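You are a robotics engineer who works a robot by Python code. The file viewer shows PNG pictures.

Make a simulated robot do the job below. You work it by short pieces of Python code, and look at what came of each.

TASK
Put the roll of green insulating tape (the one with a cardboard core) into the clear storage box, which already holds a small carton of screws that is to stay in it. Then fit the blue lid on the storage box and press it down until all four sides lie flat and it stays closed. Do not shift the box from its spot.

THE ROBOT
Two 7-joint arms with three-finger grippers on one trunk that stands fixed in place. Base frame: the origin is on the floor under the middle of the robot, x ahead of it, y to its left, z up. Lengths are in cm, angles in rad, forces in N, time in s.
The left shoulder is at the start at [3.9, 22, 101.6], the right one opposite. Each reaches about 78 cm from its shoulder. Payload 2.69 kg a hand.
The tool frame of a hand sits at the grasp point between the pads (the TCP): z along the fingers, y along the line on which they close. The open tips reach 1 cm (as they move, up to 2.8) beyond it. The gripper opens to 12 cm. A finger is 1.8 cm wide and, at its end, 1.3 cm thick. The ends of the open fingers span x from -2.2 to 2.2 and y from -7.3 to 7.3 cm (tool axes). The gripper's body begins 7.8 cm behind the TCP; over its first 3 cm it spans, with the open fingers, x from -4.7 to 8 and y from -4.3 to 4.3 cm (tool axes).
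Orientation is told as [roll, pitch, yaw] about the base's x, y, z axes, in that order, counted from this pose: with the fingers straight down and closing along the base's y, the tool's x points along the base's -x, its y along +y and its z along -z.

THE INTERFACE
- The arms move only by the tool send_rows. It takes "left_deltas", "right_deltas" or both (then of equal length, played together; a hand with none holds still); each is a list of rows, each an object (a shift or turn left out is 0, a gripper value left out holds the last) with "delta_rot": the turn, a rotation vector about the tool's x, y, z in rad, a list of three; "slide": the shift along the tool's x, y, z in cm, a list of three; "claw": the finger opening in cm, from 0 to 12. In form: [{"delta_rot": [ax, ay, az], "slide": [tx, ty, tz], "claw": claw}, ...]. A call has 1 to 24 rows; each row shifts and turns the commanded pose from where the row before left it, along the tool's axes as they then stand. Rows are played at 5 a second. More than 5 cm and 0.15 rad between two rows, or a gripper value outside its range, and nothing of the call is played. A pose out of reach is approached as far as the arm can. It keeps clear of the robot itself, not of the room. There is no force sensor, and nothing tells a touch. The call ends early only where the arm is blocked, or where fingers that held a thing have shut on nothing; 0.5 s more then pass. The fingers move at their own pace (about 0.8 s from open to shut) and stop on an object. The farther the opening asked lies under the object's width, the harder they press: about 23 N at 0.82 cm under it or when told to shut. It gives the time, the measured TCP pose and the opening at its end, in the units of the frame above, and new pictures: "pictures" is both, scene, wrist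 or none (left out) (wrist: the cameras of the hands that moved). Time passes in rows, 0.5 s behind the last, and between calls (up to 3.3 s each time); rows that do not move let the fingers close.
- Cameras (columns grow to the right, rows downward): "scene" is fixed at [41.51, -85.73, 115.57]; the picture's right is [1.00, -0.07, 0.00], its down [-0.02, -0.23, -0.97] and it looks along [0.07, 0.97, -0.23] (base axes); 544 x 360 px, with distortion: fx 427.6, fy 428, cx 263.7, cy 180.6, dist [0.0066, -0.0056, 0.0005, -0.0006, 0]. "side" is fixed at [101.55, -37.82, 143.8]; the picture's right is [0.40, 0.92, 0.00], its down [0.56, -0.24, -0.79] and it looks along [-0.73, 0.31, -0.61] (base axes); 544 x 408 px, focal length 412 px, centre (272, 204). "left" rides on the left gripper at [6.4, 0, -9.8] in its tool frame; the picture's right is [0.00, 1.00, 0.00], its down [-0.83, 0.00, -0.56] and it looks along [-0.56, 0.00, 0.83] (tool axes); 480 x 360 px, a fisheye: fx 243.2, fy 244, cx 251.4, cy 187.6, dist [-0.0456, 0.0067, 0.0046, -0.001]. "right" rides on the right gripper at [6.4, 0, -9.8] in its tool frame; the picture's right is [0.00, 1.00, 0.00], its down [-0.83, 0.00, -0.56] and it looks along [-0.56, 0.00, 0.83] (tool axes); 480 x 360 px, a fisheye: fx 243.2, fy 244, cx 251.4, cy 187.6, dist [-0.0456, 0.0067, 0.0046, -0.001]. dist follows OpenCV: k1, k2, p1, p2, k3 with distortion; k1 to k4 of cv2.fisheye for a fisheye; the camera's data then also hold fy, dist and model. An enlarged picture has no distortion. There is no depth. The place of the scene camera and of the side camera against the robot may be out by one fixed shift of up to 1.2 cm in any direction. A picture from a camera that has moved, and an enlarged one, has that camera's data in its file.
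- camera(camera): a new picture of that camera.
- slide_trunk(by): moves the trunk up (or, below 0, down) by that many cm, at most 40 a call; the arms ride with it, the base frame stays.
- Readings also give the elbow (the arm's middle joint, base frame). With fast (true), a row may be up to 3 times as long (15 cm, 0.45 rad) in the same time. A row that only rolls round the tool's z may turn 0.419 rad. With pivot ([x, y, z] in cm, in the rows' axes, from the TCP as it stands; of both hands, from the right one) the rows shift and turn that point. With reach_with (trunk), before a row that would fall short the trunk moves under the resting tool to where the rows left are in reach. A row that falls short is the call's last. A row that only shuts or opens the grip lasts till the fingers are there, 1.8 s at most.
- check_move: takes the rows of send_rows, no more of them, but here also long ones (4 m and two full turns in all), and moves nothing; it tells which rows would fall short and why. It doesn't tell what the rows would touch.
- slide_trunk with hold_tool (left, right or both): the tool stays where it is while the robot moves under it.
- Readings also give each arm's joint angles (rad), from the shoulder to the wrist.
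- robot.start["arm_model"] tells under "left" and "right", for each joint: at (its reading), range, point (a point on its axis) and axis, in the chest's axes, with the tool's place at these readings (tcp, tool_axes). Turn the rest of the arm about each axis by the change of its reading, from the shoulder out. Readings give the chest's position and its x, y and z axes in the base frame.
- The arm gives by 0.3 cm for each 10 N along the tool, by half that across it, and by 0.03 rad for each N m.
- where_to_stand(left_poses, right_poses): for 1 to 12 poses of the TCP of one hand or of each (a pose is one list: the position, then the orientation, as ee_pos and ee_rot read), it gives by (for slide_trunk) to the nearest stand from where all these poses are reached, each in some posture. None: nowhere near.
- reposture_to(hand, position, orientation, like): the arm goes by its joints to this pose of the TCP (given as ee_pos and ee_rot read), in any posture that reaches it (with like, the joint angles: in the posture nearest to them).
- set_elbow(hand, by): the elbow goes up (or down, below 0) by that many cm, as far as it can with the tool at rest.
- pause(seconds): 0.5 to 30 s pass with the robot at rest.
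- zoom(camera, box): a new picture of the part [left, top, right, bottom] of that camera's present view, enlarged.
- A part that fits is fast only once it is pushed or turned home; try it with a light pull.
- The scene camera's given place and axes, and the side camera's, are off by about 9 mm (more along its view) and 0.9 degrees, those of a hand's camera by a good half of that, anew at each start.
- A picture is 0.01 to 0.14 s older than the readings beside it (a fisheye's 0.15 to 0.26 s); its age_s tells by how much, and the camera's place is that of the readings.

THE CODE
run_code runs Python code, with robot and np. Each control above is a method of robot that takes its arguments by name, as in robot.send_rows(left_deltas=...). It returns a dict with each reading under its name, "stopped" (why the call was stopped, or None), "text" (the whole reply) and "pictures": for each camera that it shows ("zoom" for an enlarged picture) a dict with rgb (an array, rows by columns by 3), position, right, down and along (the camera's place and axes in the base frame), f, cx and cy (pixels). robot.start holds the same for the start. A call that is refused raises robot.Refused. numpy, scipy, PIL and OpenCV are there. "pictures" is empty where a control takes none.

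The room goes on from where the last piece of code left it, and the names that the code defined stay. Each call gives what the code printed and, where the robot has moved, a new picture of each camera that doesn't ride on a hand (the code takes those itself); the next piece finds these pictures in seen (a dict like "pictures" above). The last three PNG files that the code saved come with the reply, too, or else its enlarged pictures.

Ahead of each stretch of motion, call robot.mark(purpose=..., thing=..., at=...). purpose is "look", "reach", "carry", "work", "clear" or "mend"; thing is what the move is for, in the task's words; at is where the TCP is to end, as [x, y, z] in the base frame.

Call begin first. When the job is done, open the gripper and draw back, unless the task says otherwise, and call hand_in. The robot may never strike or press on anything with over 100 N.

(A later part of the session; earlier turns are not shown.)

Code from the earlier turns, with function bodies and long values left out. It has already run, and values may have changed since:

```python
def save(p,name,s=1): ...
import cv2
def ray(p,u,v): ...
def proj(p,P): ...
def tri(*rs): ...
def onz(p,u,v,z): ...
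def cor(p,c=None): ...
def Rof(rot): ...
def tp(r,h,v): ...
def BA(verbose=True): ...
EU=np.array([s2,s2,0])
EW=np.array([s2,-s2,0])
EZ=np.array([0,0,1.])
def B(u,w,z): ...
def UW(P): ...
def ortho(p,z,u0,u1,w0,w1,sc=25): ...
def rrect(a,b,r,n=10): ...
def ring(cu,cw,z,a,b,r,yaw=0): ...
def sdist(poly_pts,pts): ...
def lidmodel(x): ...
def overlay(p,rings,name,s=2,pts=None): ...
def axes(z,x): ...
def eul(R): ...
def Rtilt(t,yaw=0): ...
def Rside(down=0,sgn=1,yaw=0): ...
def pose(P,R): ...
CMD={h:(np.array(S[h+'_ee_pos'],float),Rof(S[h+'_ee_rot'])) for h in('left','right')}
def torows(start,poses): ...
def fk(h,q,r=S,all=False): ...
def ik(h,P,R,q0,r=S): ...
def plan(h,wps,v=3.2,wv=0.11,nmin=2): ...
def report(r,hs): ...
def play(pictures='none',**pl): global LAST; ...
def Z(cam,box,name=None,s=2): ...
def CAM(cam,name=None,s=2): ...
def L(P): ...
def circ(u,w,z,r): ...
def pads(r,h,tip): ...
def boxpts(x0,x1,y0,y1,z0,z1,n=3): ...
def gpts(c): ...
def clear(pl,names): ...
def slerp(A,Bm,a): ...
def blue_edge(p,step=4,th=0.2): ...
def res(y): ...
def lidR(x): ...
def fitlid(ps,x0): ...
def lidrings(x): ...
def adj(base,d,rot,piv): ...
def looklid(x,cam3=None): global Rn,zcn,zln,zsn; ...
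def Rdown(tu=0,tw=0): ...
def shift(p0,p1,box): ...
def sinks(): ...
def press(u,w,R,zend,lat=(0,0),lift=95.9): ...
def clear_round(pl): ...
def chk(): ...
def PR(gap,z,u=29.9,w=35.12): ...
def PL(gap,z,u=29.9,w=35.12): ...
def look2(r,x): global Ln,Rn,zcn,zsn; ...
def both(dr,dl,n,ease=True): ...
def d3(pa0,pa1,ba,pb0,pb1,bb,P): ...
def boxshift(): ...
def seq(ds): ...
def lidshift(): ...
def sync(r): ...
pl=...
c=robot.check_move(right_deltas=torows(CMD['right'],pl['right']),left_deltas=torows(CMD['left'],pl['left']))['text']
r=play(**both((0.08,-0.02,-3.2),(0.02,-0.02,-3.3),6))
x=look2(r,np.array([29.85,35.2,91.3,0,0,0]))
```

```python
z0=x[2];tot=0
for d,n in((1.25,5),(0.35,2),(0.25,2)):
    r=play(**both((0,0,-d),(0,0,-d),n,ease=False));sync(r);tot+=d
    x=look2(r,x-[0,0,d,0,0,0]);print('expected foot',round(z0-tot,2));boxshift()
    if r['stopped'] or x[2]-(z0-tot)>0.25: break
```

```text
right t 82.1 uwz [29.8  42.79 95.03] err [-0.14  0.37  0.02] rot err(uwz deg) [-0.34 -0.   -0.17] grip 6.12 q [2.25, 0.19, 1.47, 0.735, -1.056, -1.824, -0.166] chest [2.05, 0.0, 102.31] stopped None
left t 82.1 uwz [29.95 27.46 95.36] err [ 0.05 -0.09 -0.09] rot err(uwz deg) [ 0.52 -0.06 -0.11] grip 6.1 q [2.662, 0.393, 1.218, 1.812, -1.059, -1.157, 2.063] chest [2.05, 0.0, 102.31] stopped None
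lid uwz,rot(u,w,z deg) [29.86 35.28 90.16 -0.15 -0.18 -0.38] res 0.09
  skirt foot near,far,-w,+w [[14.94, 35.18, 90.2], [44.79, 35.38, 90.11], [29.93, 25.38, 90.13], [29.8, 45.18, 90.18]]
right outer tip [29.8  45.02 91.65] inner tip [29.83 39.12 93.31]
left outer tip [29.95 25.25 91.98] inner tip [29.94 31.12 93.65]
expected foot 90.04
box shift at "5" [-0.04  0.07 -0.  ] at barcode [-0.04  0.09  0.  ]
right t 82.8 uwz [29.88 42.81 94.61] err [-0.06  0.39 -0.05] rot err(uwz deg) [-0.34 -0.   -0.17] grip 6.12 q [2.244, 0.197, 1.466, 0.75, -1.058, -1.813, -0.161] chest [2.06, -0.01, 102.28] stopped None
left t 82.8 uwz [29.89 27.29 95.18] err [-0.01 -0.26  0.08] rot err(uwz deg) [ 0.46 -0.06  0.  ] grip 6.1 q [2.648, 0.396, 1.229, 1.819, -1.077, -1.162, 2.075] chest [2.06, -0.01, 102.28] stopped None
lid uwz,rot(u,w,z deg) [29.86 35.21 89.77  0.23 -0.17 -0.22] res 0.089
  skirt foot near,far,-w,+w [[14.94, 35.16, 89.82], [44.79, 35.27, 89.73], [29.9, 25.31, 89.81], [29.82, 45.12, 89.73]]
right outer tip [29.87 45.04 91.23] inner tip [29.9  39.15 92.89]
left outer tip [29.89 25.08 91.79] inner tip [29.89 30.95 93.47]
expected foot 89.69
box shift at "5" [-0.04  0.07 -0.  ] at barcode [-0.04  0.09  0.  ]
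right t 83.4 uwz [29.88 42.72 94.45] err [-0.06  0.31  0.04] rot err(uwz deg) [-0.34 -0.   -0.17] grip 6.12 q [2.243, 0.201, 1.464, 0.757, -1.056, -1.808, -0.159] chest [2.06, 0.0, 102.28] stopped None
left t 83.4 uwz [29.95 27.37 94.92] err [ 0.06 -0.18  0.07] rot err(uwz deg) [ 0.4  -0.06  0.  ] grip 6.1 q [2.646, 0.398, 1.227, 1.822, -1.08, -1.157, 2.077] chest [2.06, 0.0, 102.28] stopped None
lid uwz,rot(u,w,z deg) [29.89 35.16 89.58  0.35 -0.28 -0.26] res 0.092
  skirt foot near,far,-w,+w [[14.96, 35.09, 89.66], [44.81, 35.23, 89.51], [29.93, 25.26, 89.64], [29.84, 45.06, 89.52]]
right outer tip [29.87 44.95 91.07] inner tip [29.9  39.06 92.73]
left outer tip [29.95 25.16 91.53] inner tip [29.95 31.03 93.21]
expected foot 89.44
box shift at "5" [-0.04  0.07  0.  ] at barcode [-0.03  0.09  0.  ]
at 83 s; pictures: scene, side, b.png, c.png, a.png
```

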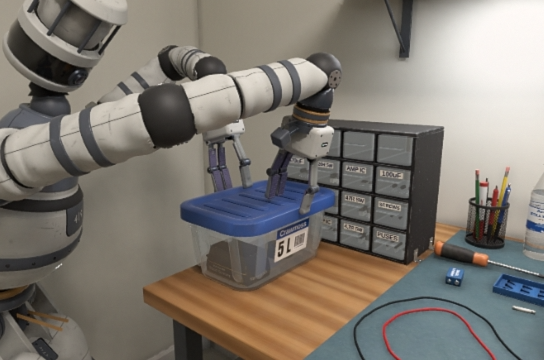

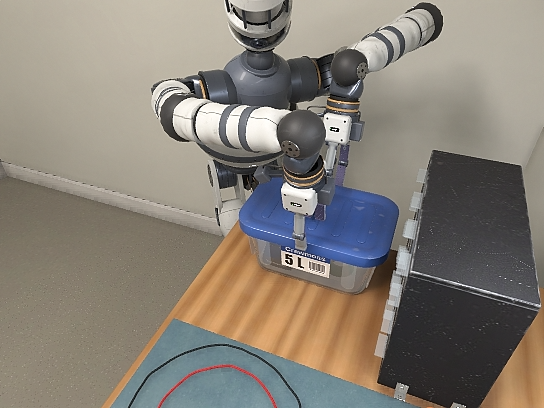

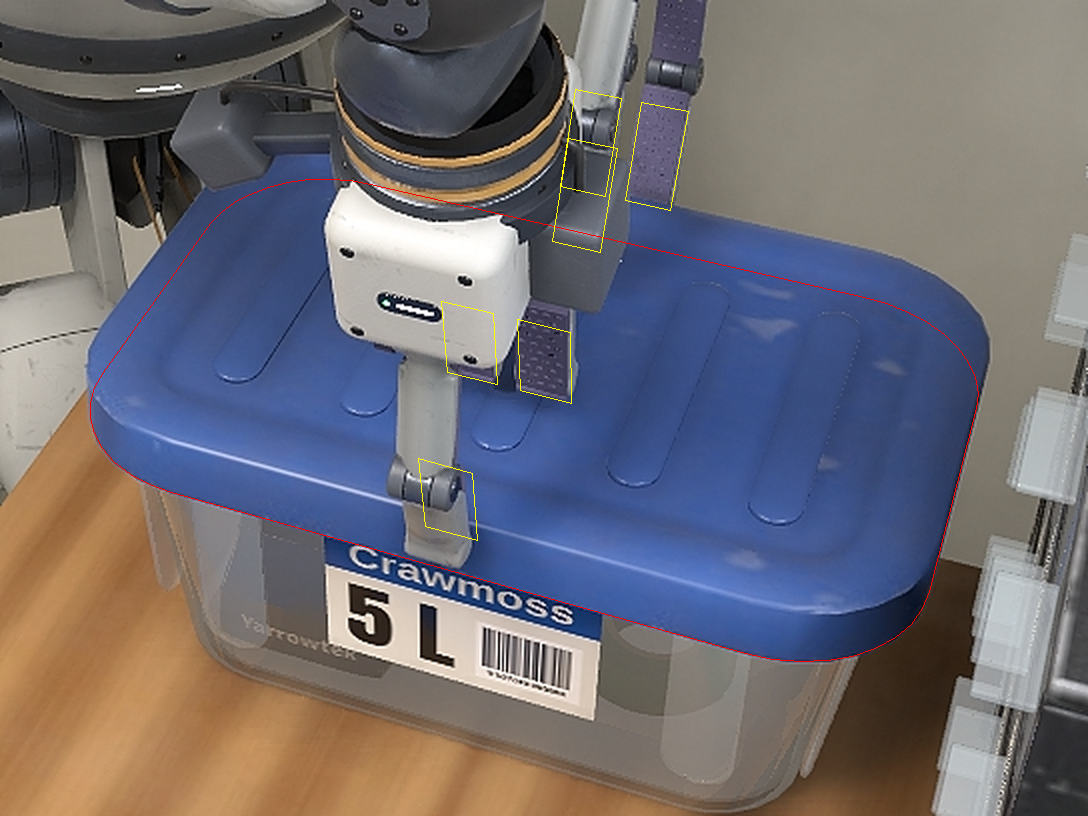

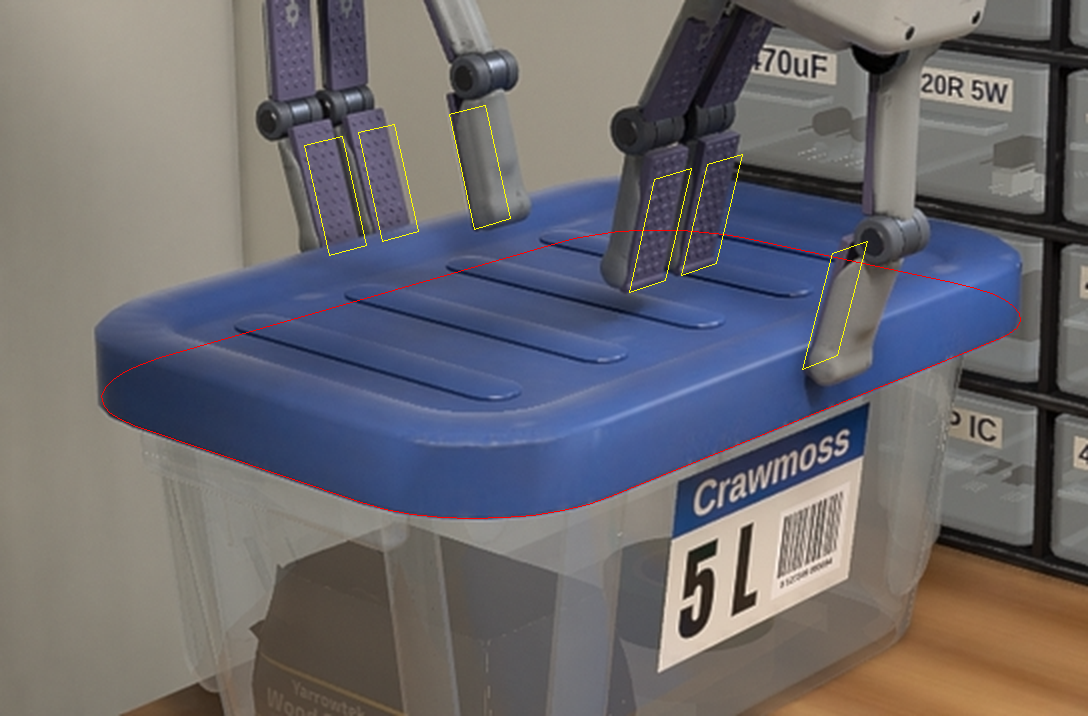

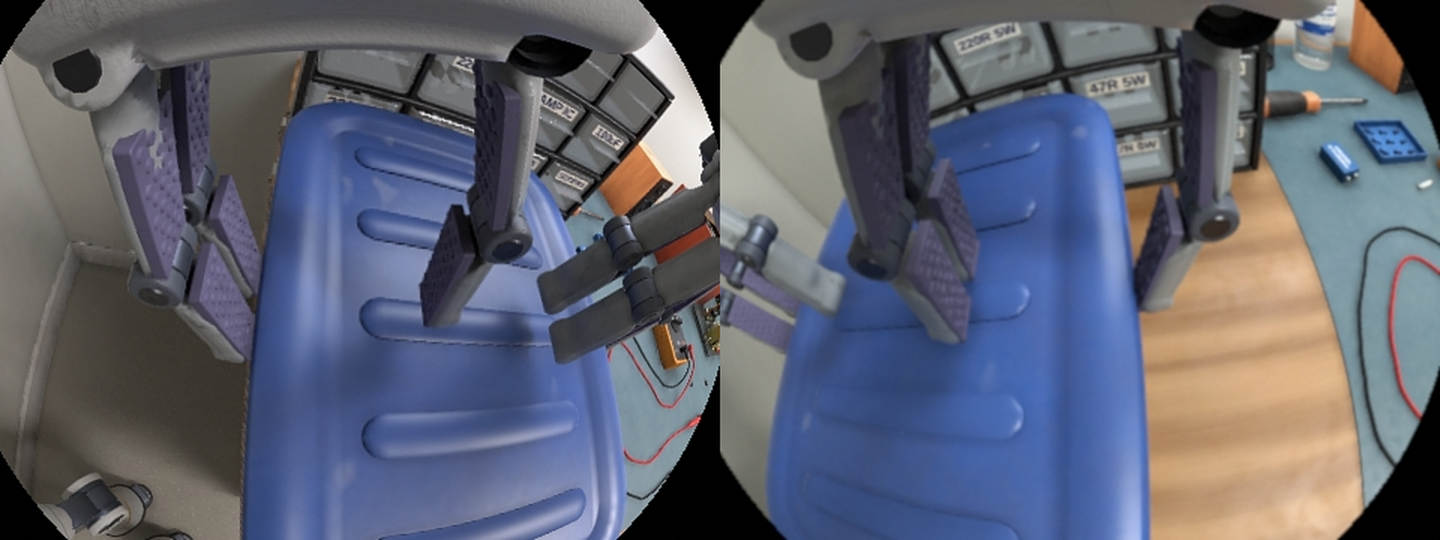

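```python
r=play(**both((0,0.8,0),(0,-0.8,-0.05),3,ease=False));sync(r)
x=look2(r,x);boxshift()
```

```text
right t 84.5 uwz [29.92 43.47 94.3 ] err [-0.02  0.26 -0.11] rot err(uwz deg) [0.34 0.06 0.  ] grip 5.92 q [2.236, 0.18, 1.459, 0.688, -1.054, -1.827, -0.204] chest [2.04, 0.0, 102.28] stopped None
left t 84.5 uwz [29.98 26.87 94.74] err [ 0.09  0.12 -0.06] rot err(uwz deg) [-0.23 -0.11 -0.11] grip 5.9 q [2.656, 0.422, 1.22, 1.861, -1.091, -1.138, 2.091] chest [2.04, 0.0, 102.28] stopped None
lid uwz,rot(u,w,z deg) [29.91 35.16 89.33 -0.01 -0.21 -0.06] res 0.084
  skirt foot near,far,-w,+w [[14.98, 35.14, 89.39], [44.84, 35.18, 89.28], [29.92, 25.26, 89.33], [29.9, 45.06, 89.33]]
right outer tip [29.93 45.57 90.92] inner tip [29.94 39.89 92.59]
left outer tip [29.98 24.8  91.36] inner tip [29.97 30.45 93.04]
box shift at "5" [-0.04  0.07 -0.  ] at barcode [-0.03  0.09  0.  ]
at 84 s; pictures: scene, side, b.png, c.png, a.png
```

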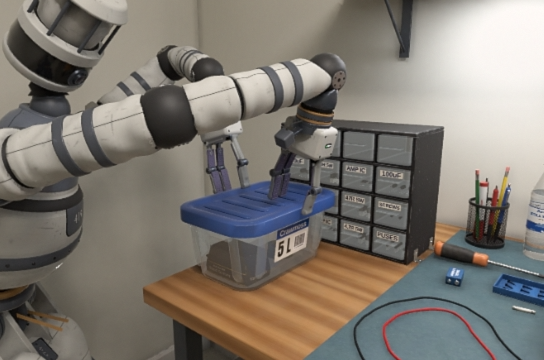

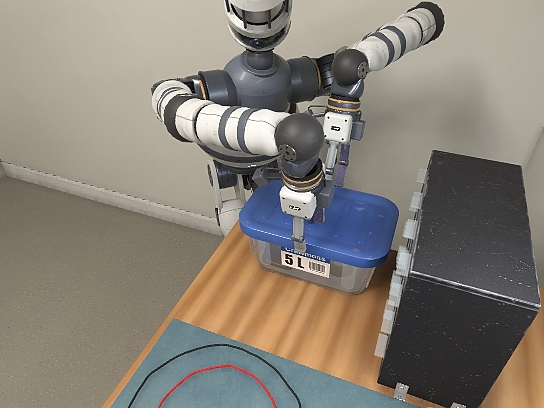

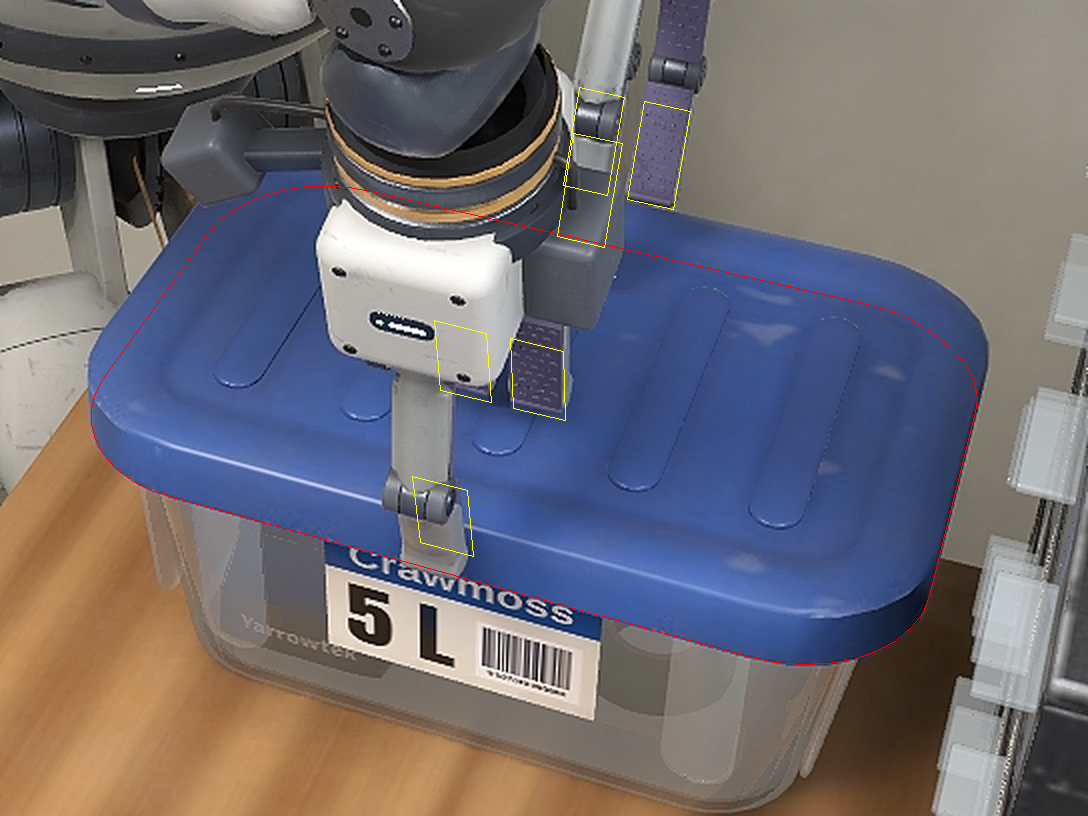

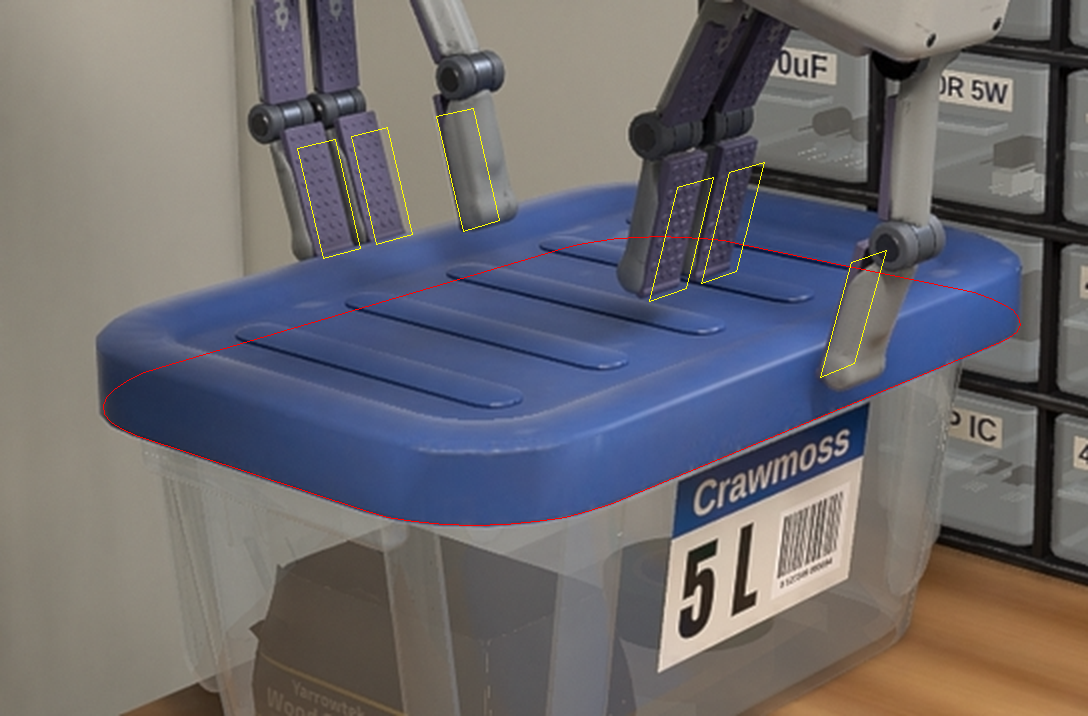

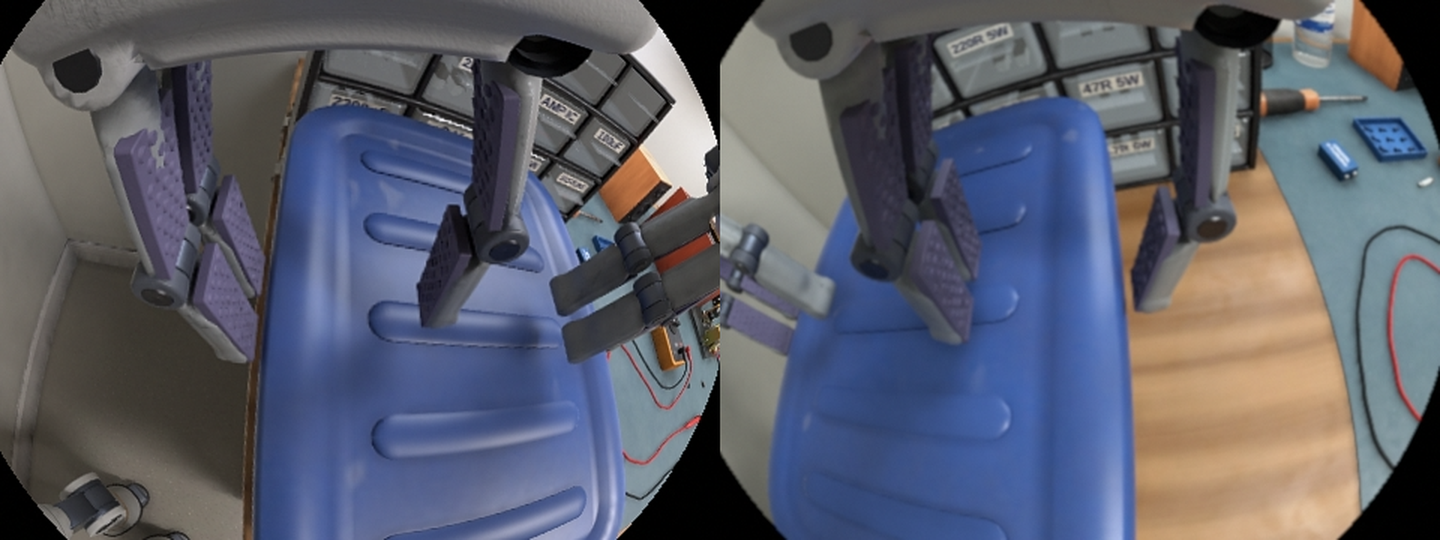

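```python
def fine():
    return [Z('scene',[295,185,345,225]),Z('scene',[225,210,315,265]),Z('side',[235,205,295,260]),Z('side',[340,225,400,290])]
def fshift(A,Bv):
    o=[]
    for a,b,d in zip(A,Bv,(88,72,80,72)):
        def m(p):
            im=cv2.GaussianBlur(np.asarray(p['rgb']).astype(np.float32),(0,0),1.0)
            return cv2.GaussianBlur(np.clip(((im[...,2]-im[...,1])/(im.sum(2)/3+10)-0.05)/0.3,0,1),(0,0),2)
        W=np.array([[1,0,40],[0,1,40]],np.float32)
        try:
            _,W=cv2.findTransformECC(m(a)[40:-40,40:-40],m(b),W,cv2.MOTION_TRANSLATION,(3,100,1e-6),None,1)
            o.append(((W[:,2]-40)*d/a['f']).round(3).tolist())
        except Exception: o.append(None)
    print('lid edge shifts (cm, picture axes)',np.round(o,3).tolist())
F0=fine()
Pr,Pl=UW(CMD['right'][0]),UW(CMD['left'][0]);print(Pr,Pl)
robot.mark(purpose='work',thing='blue lid',at=L(B(Pr[0],Pr[1],92.8)))
r=play(**seq([((0,0,z-Pr[2]),(0,0,z-0.05-Pl[2])) for z in (93.8,93.2,92.8,92.4,92.05,91.8,91.68,91.68,91.68)]));sync(r)
x=look2(r,x);boxshift();F1=fine();fshift(F0,F1)
```

```text
[29.94 43.22 94.41] [29.9  26.75 94.8 ]
right t 86.5 uwz [29.73 42.84 92.73] err [-0.21 -0.38  1.05] rot err(uwz deg) [2.23 0.41 0.01] grip 6.48 q [2.182, 0.204, 1.508, 0.726, -1.08, -1.806, -0.188] chest [1.76, 0.07, 102.24] stopped None
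left t 86.5 uwz [29.9  26.76 92.65] err [0.   0.01 1.02] rot err(uwz deg) [-2.92 -0.12  0.  ] grip 6.35 q [2.641, 0.436, 1.169, 1.929, -1.169, -1.031, 2.142] chest [1.76, 0.07, 102.24] stopped None
lid uwz,rot(u,w,z deg) [29.9  35.17 89.34  0.04 -0.18 -0.15] res 0.072
  skirt foot near,far,-w,+w [[14.97, 35.13, 89.39], [44.83, 35.21, 89.29], [29.93, 25.27, 89.35], [29.88, 45.07, 89.33]]
right outer tip [29.75 45.08 89.2 ] inner tip [29.75 38.93 91.23]
left outer tip [29.89 24.64 89.1 ] inner tip [29.89 30.63 91.2 ]
box shift at "5" [-0.04  0.08 -0.  ] at barcode [-0.04  0.1   0.  ]
lid edge shifts (cm, picture axes) [[0.156, -0.001], [-0.019, 0.017], [-0.022, 0.018], [-0.007, 0.003]]
at 87 s; pictures: scene, side, b.png, c.png, a.png
```

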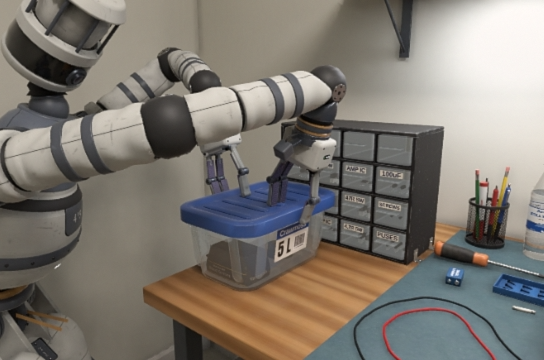

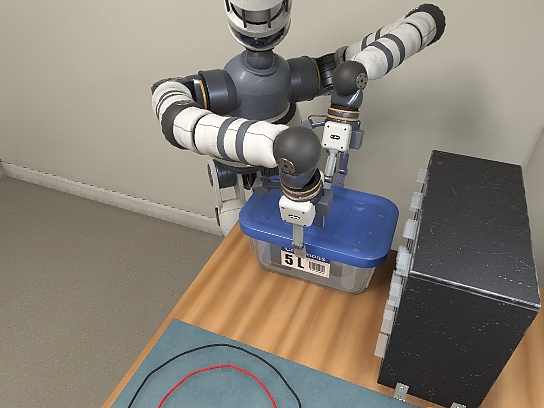

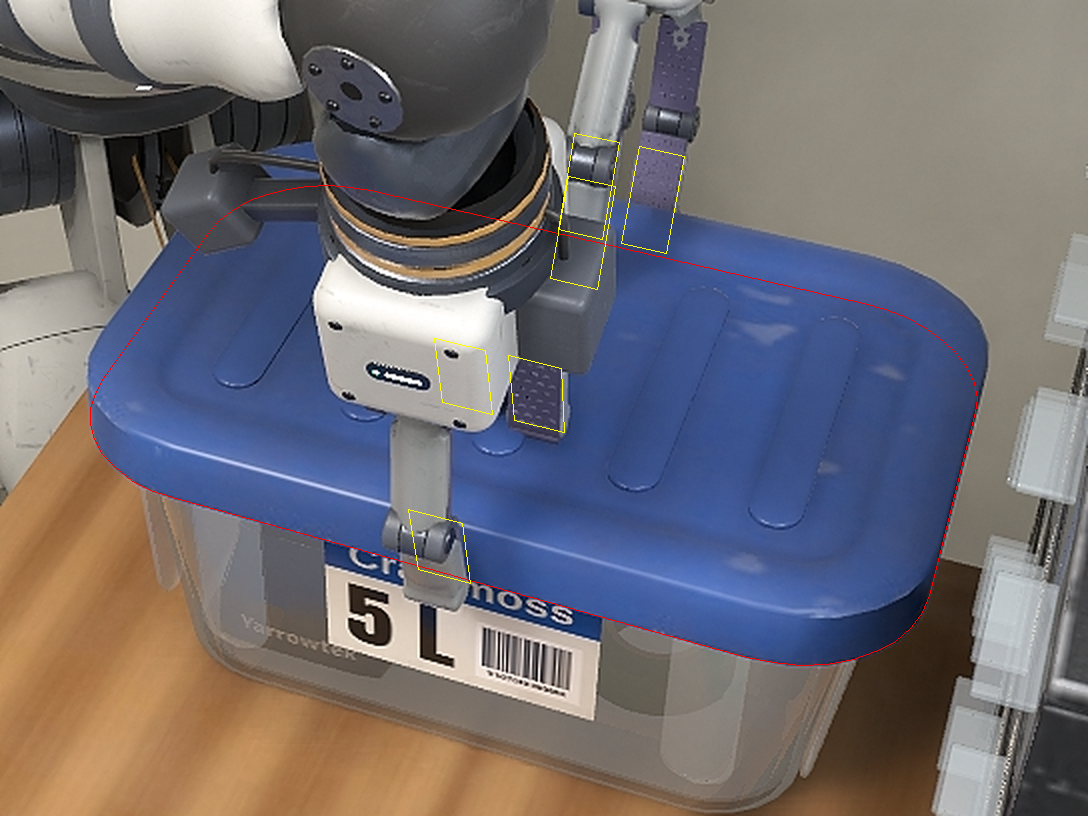

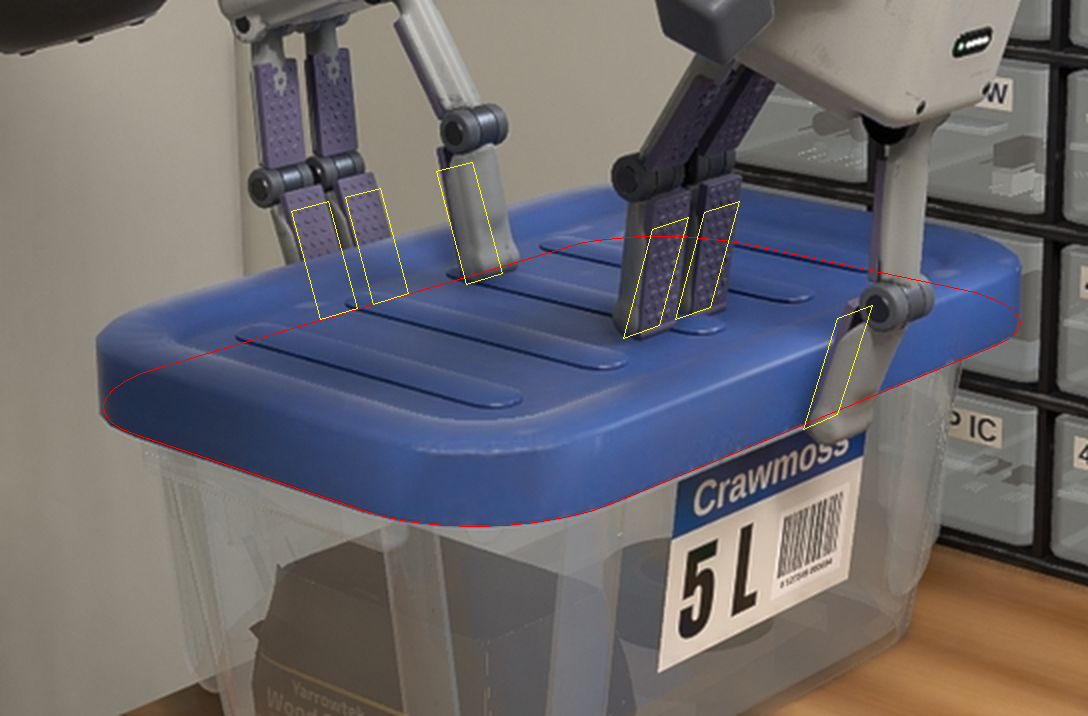

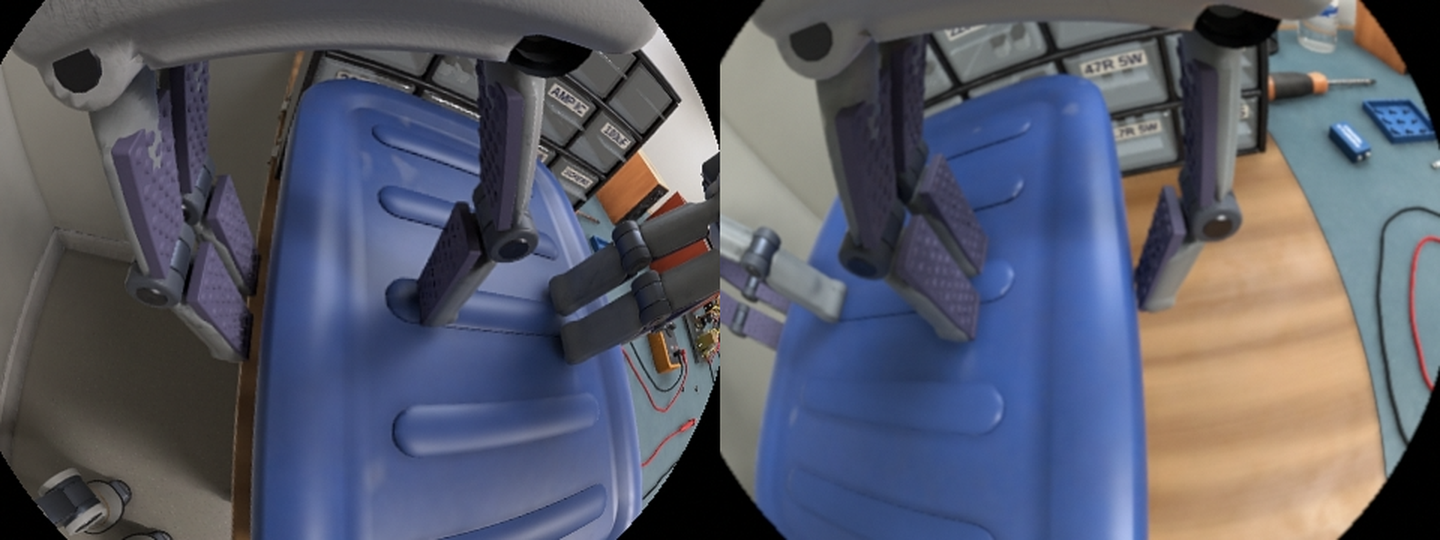

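```python
robot.mark(purpose='clear',thing='blue lid',at=L(CMD['right'][0]+2.2*EZ))
r=play(**seq([((0,o,z),(0,-o/2,z)) for z,o in ((.4,.03),(.85,.08),(1.3,.12),(1.8,.15),(2.2,.15))]));sync(r)
x=look2(r,x);boxshift();F2=fine();fshift(F0,F2)
```

```text
right t 88.6 uwz [29.88 43.42 93.84] err [-0.07  0.06 -0.04] rot err(uwz deg) [0.34 0.   0.  ] grip 5.97 q [2.215, 0.187, 1.492, 0.698, -1.087, -1.827, -0.197] chest [2.13, 0.03, 102.23] stopped None
left t 88.6 uwz [29.97 26.73 93.88] err [0.07 0.06 0.05] rot err(uwz deg) [-0.4  -0.   -0.06] grip 5.96 q [2.642, 0.426, 1.208, 1.883, -1.117, -1.114, 2.11] chest [2.13, 0.03, 102.23] stopped None
lid uwz,rot(u,w,z deg) [29.9  35.17 89.34  0.   -0.19 -0.1 ] res 0.097
  skirt foot near,far,-w,+w [[14.98, 35.14, 89.39], [44.83, 35.2, 89.29], [29.92, 25.27, 89.34], [29.89, 45.07, 89.34]]
right outer tip [29.87 45.54 90.46] inner tip [29.89 39.81 92.14]
left outer tip [29.97 24.64 90.48] inner tip [29.96 30.35 92.2 ]
box shift at "5" [-0.04  0.08  0.  ] at barcode [-0.04  0.1   0.01]
lid edge shifts (cm, picture axes) [[0.176, 0.009], [-0.013, 0.007], [-0.018, 0.023], [-0.004, -0.001]]
at 89 s; pictures: scene, side, b.png, c.png, a.png
```

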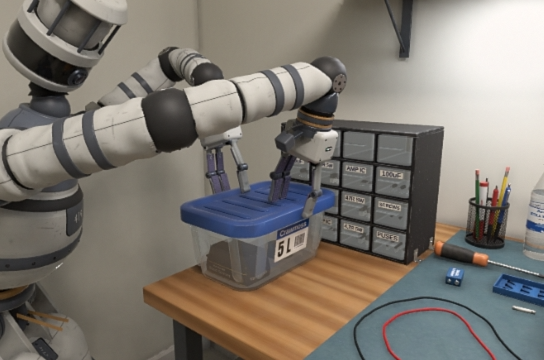

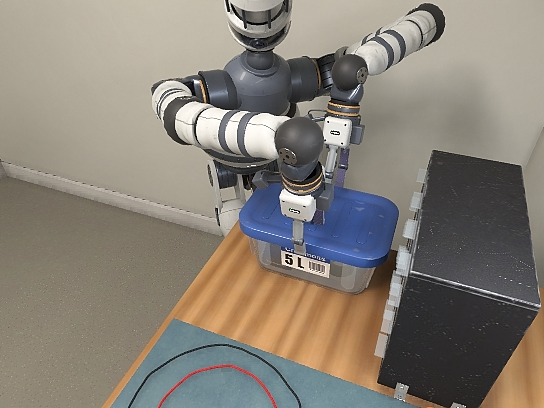

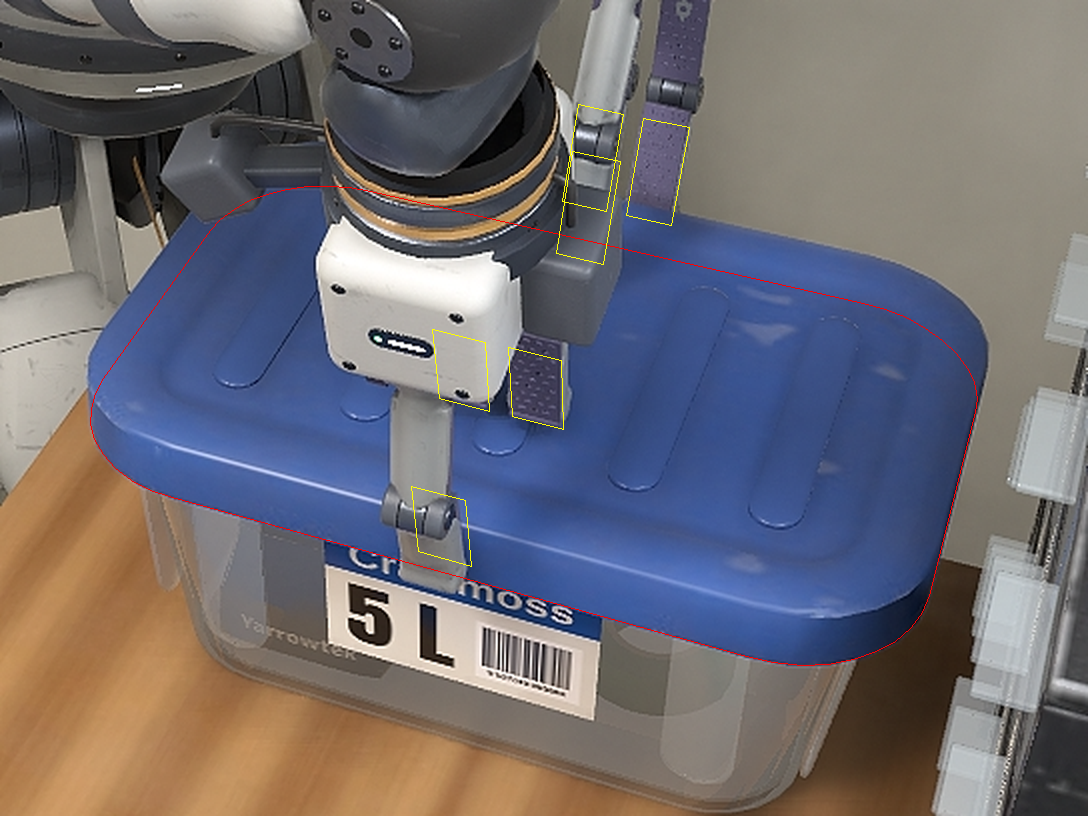

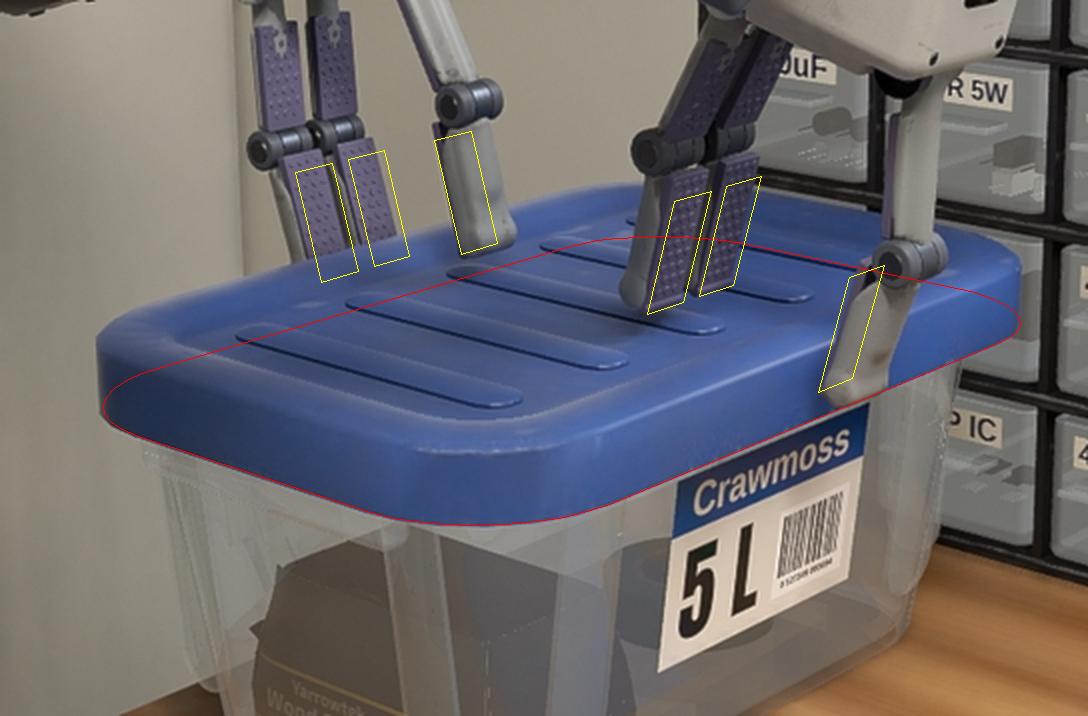

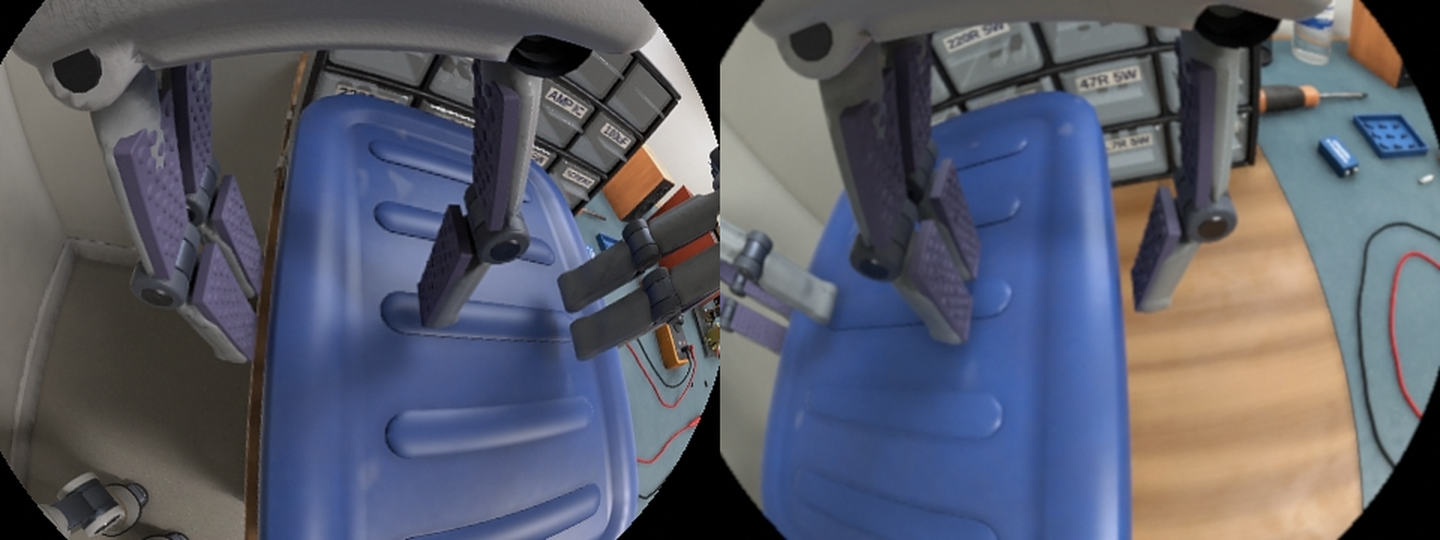

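```python
robot.mark(purpose='work',thing='blue lid',at=L(CMD['left'][0]+0.62*EW))
r=play(left=[(CMD['left'][0]+d*EW,CMD['left'][1],6) for d in (.25,.42,.53,.62)]);sync(r)
x=look2(r,x);boxshift();F3=fine();fshift(F2,F3)
```

```text
left t 90.3 uwz [29.95 27.33 93.79] err [ 0.05  0.04 -0.04] rot err(uwz deg) [-0.29 -0.11 -0.06] grip 6.03 q [2.634, 0.405, 1.208, 1.855, -1.112, -1.115, 2.1] chest [2.13, 0.05, 102.23] stopped None
lid uwz,rot(u,w,z deg) [29.86 35.29 89.34  0.01 -0.2  -0.19] res 0.103
  skirt foot near,far,-w,+w [[14.94, 35.24, 89.39], [44.79, 35.34, 89.29], [29.9, 25.39, 89.34], [29.83, 45.19, 89.34]]
right outer tip [29.93 45.5  90.37] inner tip [29.94 39.77 92.05]
left outer tip [29.95 25.2  90.39] inner tip [29.94 30.98 92.12]
box shift at "5" [-0.04  0.08  0.  ] at barcode [-0.04  0.1   0.01]
lid edge shifts (cm, picture axes) [[0.027, 0.052], [-0.005, 0.023], [-0.017, 0.061], [-0.065, 0.08]]
at 90 s; pictures: scene, side, b.png, c.png, a.png
```

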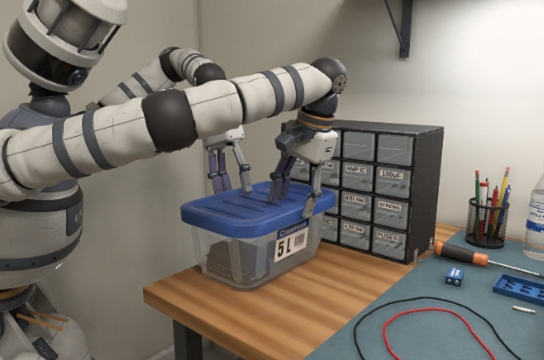

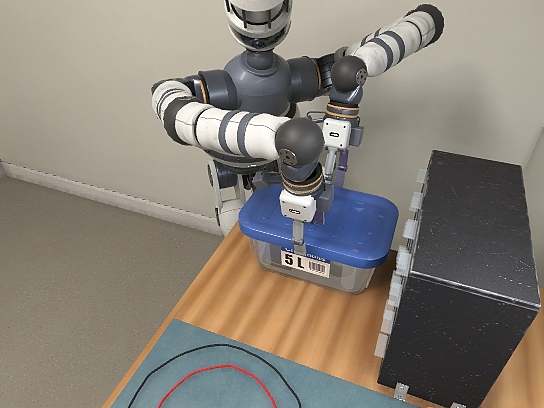

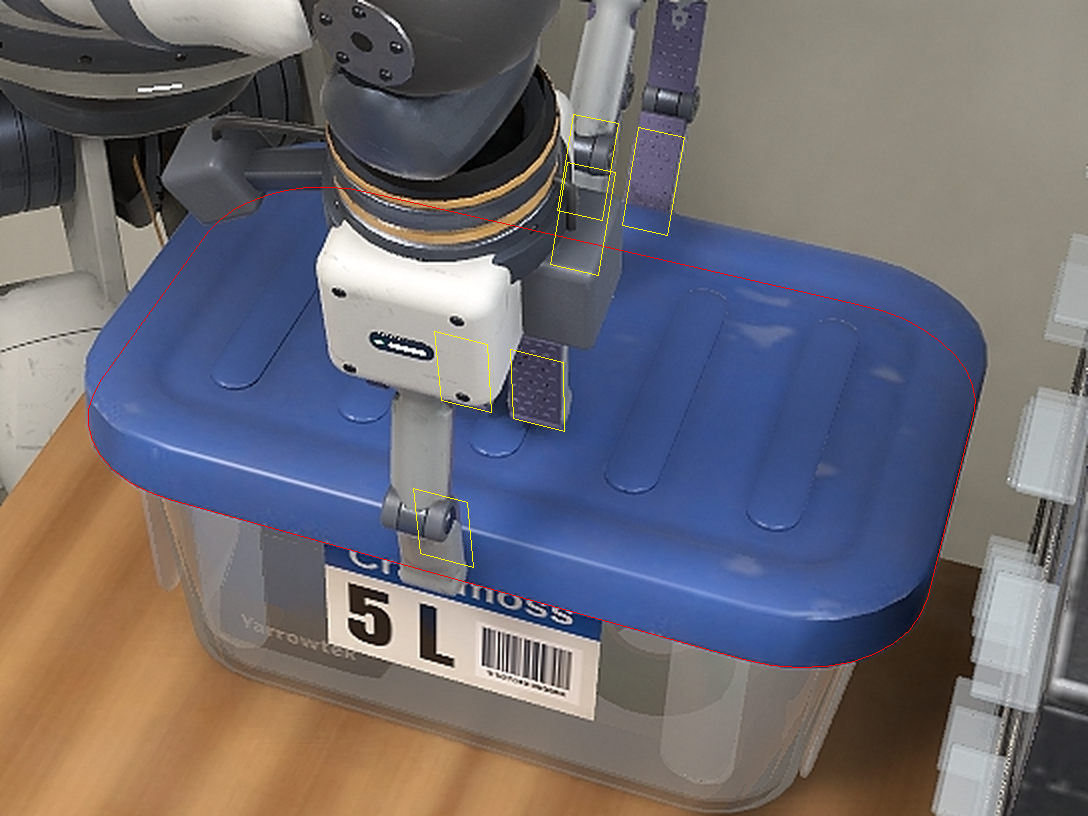

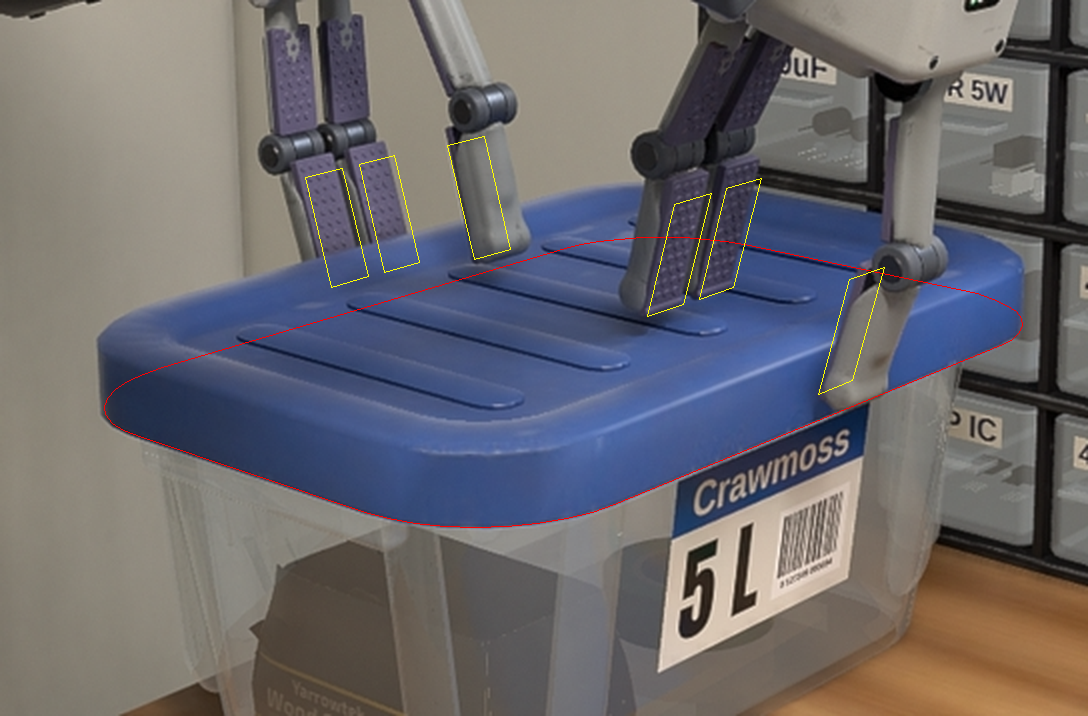

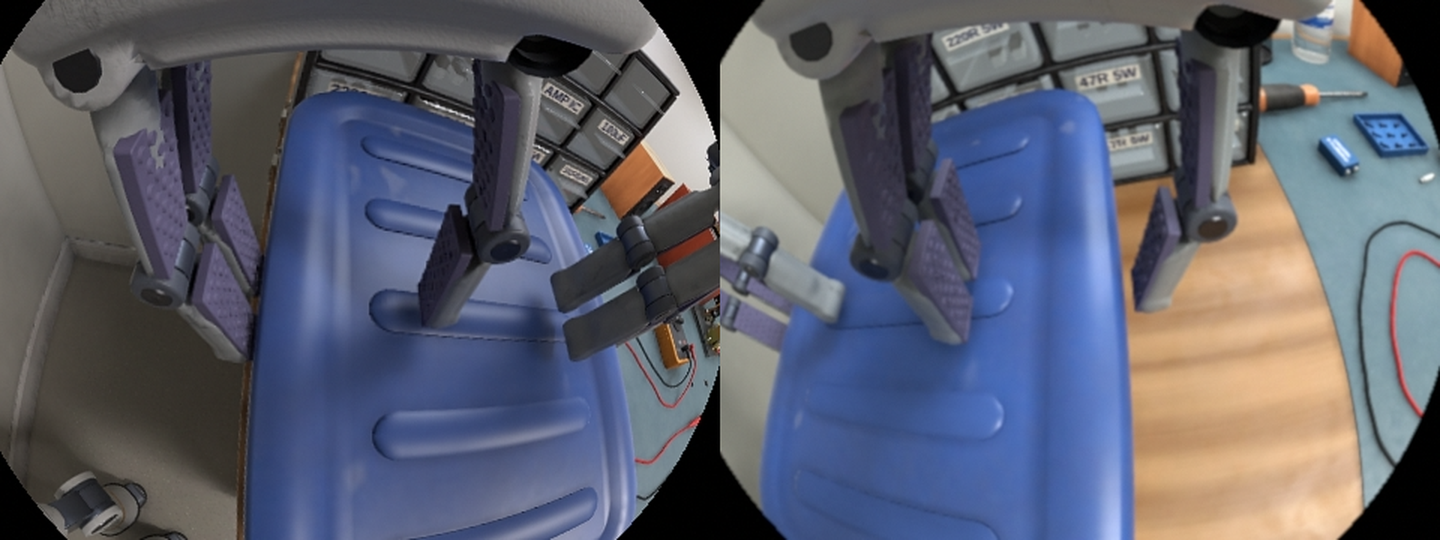

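```python
def Rlean(tw,x_=-EU,tu=0): return axes(-EZ+np.tan(np.radians(tw))*EW+np.tan(np.radians(tu))*EU,x_)
RR2,RL2=Rlean(-4),Rlean(4)
def attip(u,w,z,R): return B(u,w,z)-2.63*R[:,2]
def presspair(way,tips,Rs_,depth=1.2,hold=4):
    pl={h:plan(h,way[h]+[(attip(*tips[h],92.7,Rs_[h]),Rs_[h],0)],v=2.2,wv=.125) for h in way}
    n=max(len(p) for p in pl.values())
    pl={h:plan(h,way[h]+[(attip(*tips[h],92.7,Rs_[h]),Rs_[h],0)],v=2.2,wv=.125,nmin=max(n,8)) for h in way}
    for h in pl: print(h,len(pl[h]),clear_round(pl[h]),clear(pl[h],['cab']))
    print('hand gap',[round(float(np.min(np.linalg.norm((a[0]+gpts(a[2])@a[1].T)[:,None]-(b[0]+gpts(b[2])@b[1].T)[None],axis=2))),1) for a,b in zip(pl['right'],pl['left'])])
    for h in pl: pl[h]+=[(attip(*tips[h],z,Rs_[h]),Rs_[h],0) for z in [92.2,91.7,91.3,90.9]+[91.65-depth]*hold]
    return pl
Pr,Pl=CMD['right'][0],CMD['left'][0]
way={'right':[(Pr+B(0,.2,3),None,6),(B(29.9,44.2,96.9),RR2,0)],'left':[(Pl+B(0,-.6,.3),None,6),(Pl+B(0,-.8,3),None,6),(B(29.9,26.3,96.9),RL2,0)]}
pl=presspair(way,{'right':(29.9,44.1),'left':(29.9,26.4)},{'right':RR2,'left':RL2})
for h in pl: print([(UW(p[0]).tolist(),p[2]) for p in pl[h][:9]])
print(robot.check_move(right_deltas=torows(CMD['right'],pl['right']),left_deltas=torows(CMD['left'],pl['left']))['text'])
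```

```text
right 8 [0.5 1.  1.8 2.  2.2 2.3 1.4 0.8] {'cab': array([11.4, 11.4, 11.4, 11.4, 11.4, 11.4, 11.4, 11.4])}
left 8 [0.5 0.7 1.7 2.  2.2 2.3 1.4 0.7] {'cab': array([11.4, 11.4, 11.4, 11.5, 11.4, 11.4, 11.4, 11.4])}
hand gap [6.8, 7.1, 7.2, 9.5, 11.2, 10.2, 10.3, 10.4]
[([29.94, 43.38, 94.62], 6.0), ([29.94, 43.45, 96.09], 6.0), ([29.94, 43.56, 96.88], 6.0), ([29.93, 43.75, 96.89], 4.055), ([29.91, 44.02, 96.9], 1.988), ([29.9, 44.2, 96.9], 0.0), ([29.9, 44.27, 95.93], 0.0), ([29.9, 44.28, 95.32], 0.0), ([29.9, 44.28, 94.82], 0)]
[([29.9, 26.74, 94.06], 6.0), ([29.9, 26.57, 95.29], 6.0), ([29.9, 26.51, 96.76], 6.0), ([29.9, 26.43, 96.86], 4.313), ([29.9, 26.37, 96.89], 2.187), ([29.9, 26.3, 96.9], 0.061), ([29.9, 26.24, 95.96], 0.0), ([29.9, 26.22, 95.32], 0.0), ([29.9, 26.22, 94.82], 0)]
every row is in reach
at 90 s; pictures: scene, side
```

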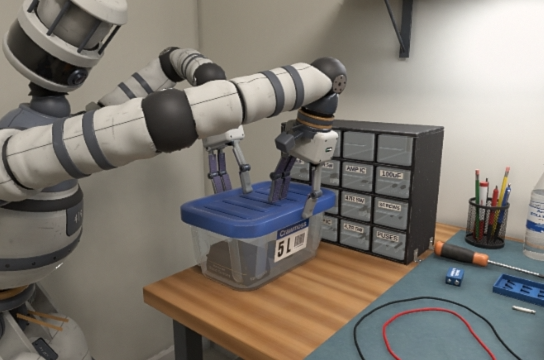

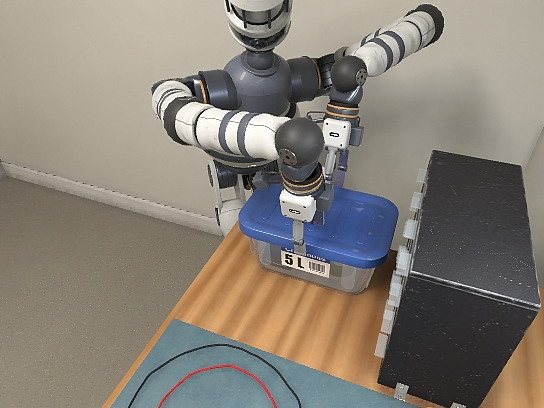

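```python
robot.mark(purpose='work',thing='blue lid',at=L(B(29.9,44.28,94.28)))
r=play(**{h:p[:7] for h,p in pl.items()});sync(r)
if not r['stopped'] and max(r['left_grip_width'],r['right_grip_width'])<0.4:
    r=play(**{h:p[7:] for h,p in pl.items()});sync(r)
x=look2(r,x);boxshift();F4=fine();fshift(F3,F4)
```

```text
right t 92.9 uwz [29.83 44.46 95.88] err [-0.07  0.19 -0.05] rot err(uwz deg) [ 0.35  0.17 -0.14] grip 0.0 q [2.316, 0.204, 1.414, 0.853, -1.162, -1.763, -0.119] chest [2.14, 0.03, 102.22] stopped None
left t 92.9 uwz [29.89 26.24 95.82] err [-0.01 -0.   -0.14] rot err(uwz deg) [-0.07 -0.17 -0.25] grip 0.0 q [2.634, 0.291, 1.236, 1.634, -0.937, -1.388, 1.974] chest [2.14, 0.03, 102.22] stopped None
right t 94.7 uwz [29.78 44.33 94.32] err [-0.12  0.05  1.25] rot err(uwz deg) [-0.45  0.8  -0.2 ] grip 0.0 q [2.285, 0.232, 1.431, 0.916, -1.201, -1.724, -0.087] chest [1.85, 0.0, 102.23] stopped None
left t 94.7 uwz [29.8  26.25 94.2 ] err [-0.1   0.03  1.13] rot err(uwz deg) [-0.58  0.06 -0.02] grip 0.0 q [2.615, 0.295, 1.216, 1.663, -0.963, -1.342, 1.988] chest [1.85, 0.0, 102.23] stopped None
lid uwz,rot(u,w,z deg) [29.86 35.28 89.28 -0.19 -0.3  -0.03] res 0.062
  skirt foot near,far,-w,+w [[14.93, 35.27, 89.36], [44.79, 35.29, 89.2], [29.86, 25.38, 89.25], [29.85, 45.18, 89.32]]
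right outer tip [29.81 44.16 91.68] inner tip [29.81 44.16 91.68]
left outer tip [29.8  26.46 91.56] inner tip [29.8  26.46 91.56]
box shift at "5" [-0.05  0.07 -0.  ] at barcode [-0.05  0.09  0.  ]
lid edge shifts (cm, picture axes) [[-0.019, 0.051], [-0.008, 0.009], [0.046, 0.008], [-0.005, 0.003]]
at 95 s; pictures: scene, side, b.png, c.png, a.png
```

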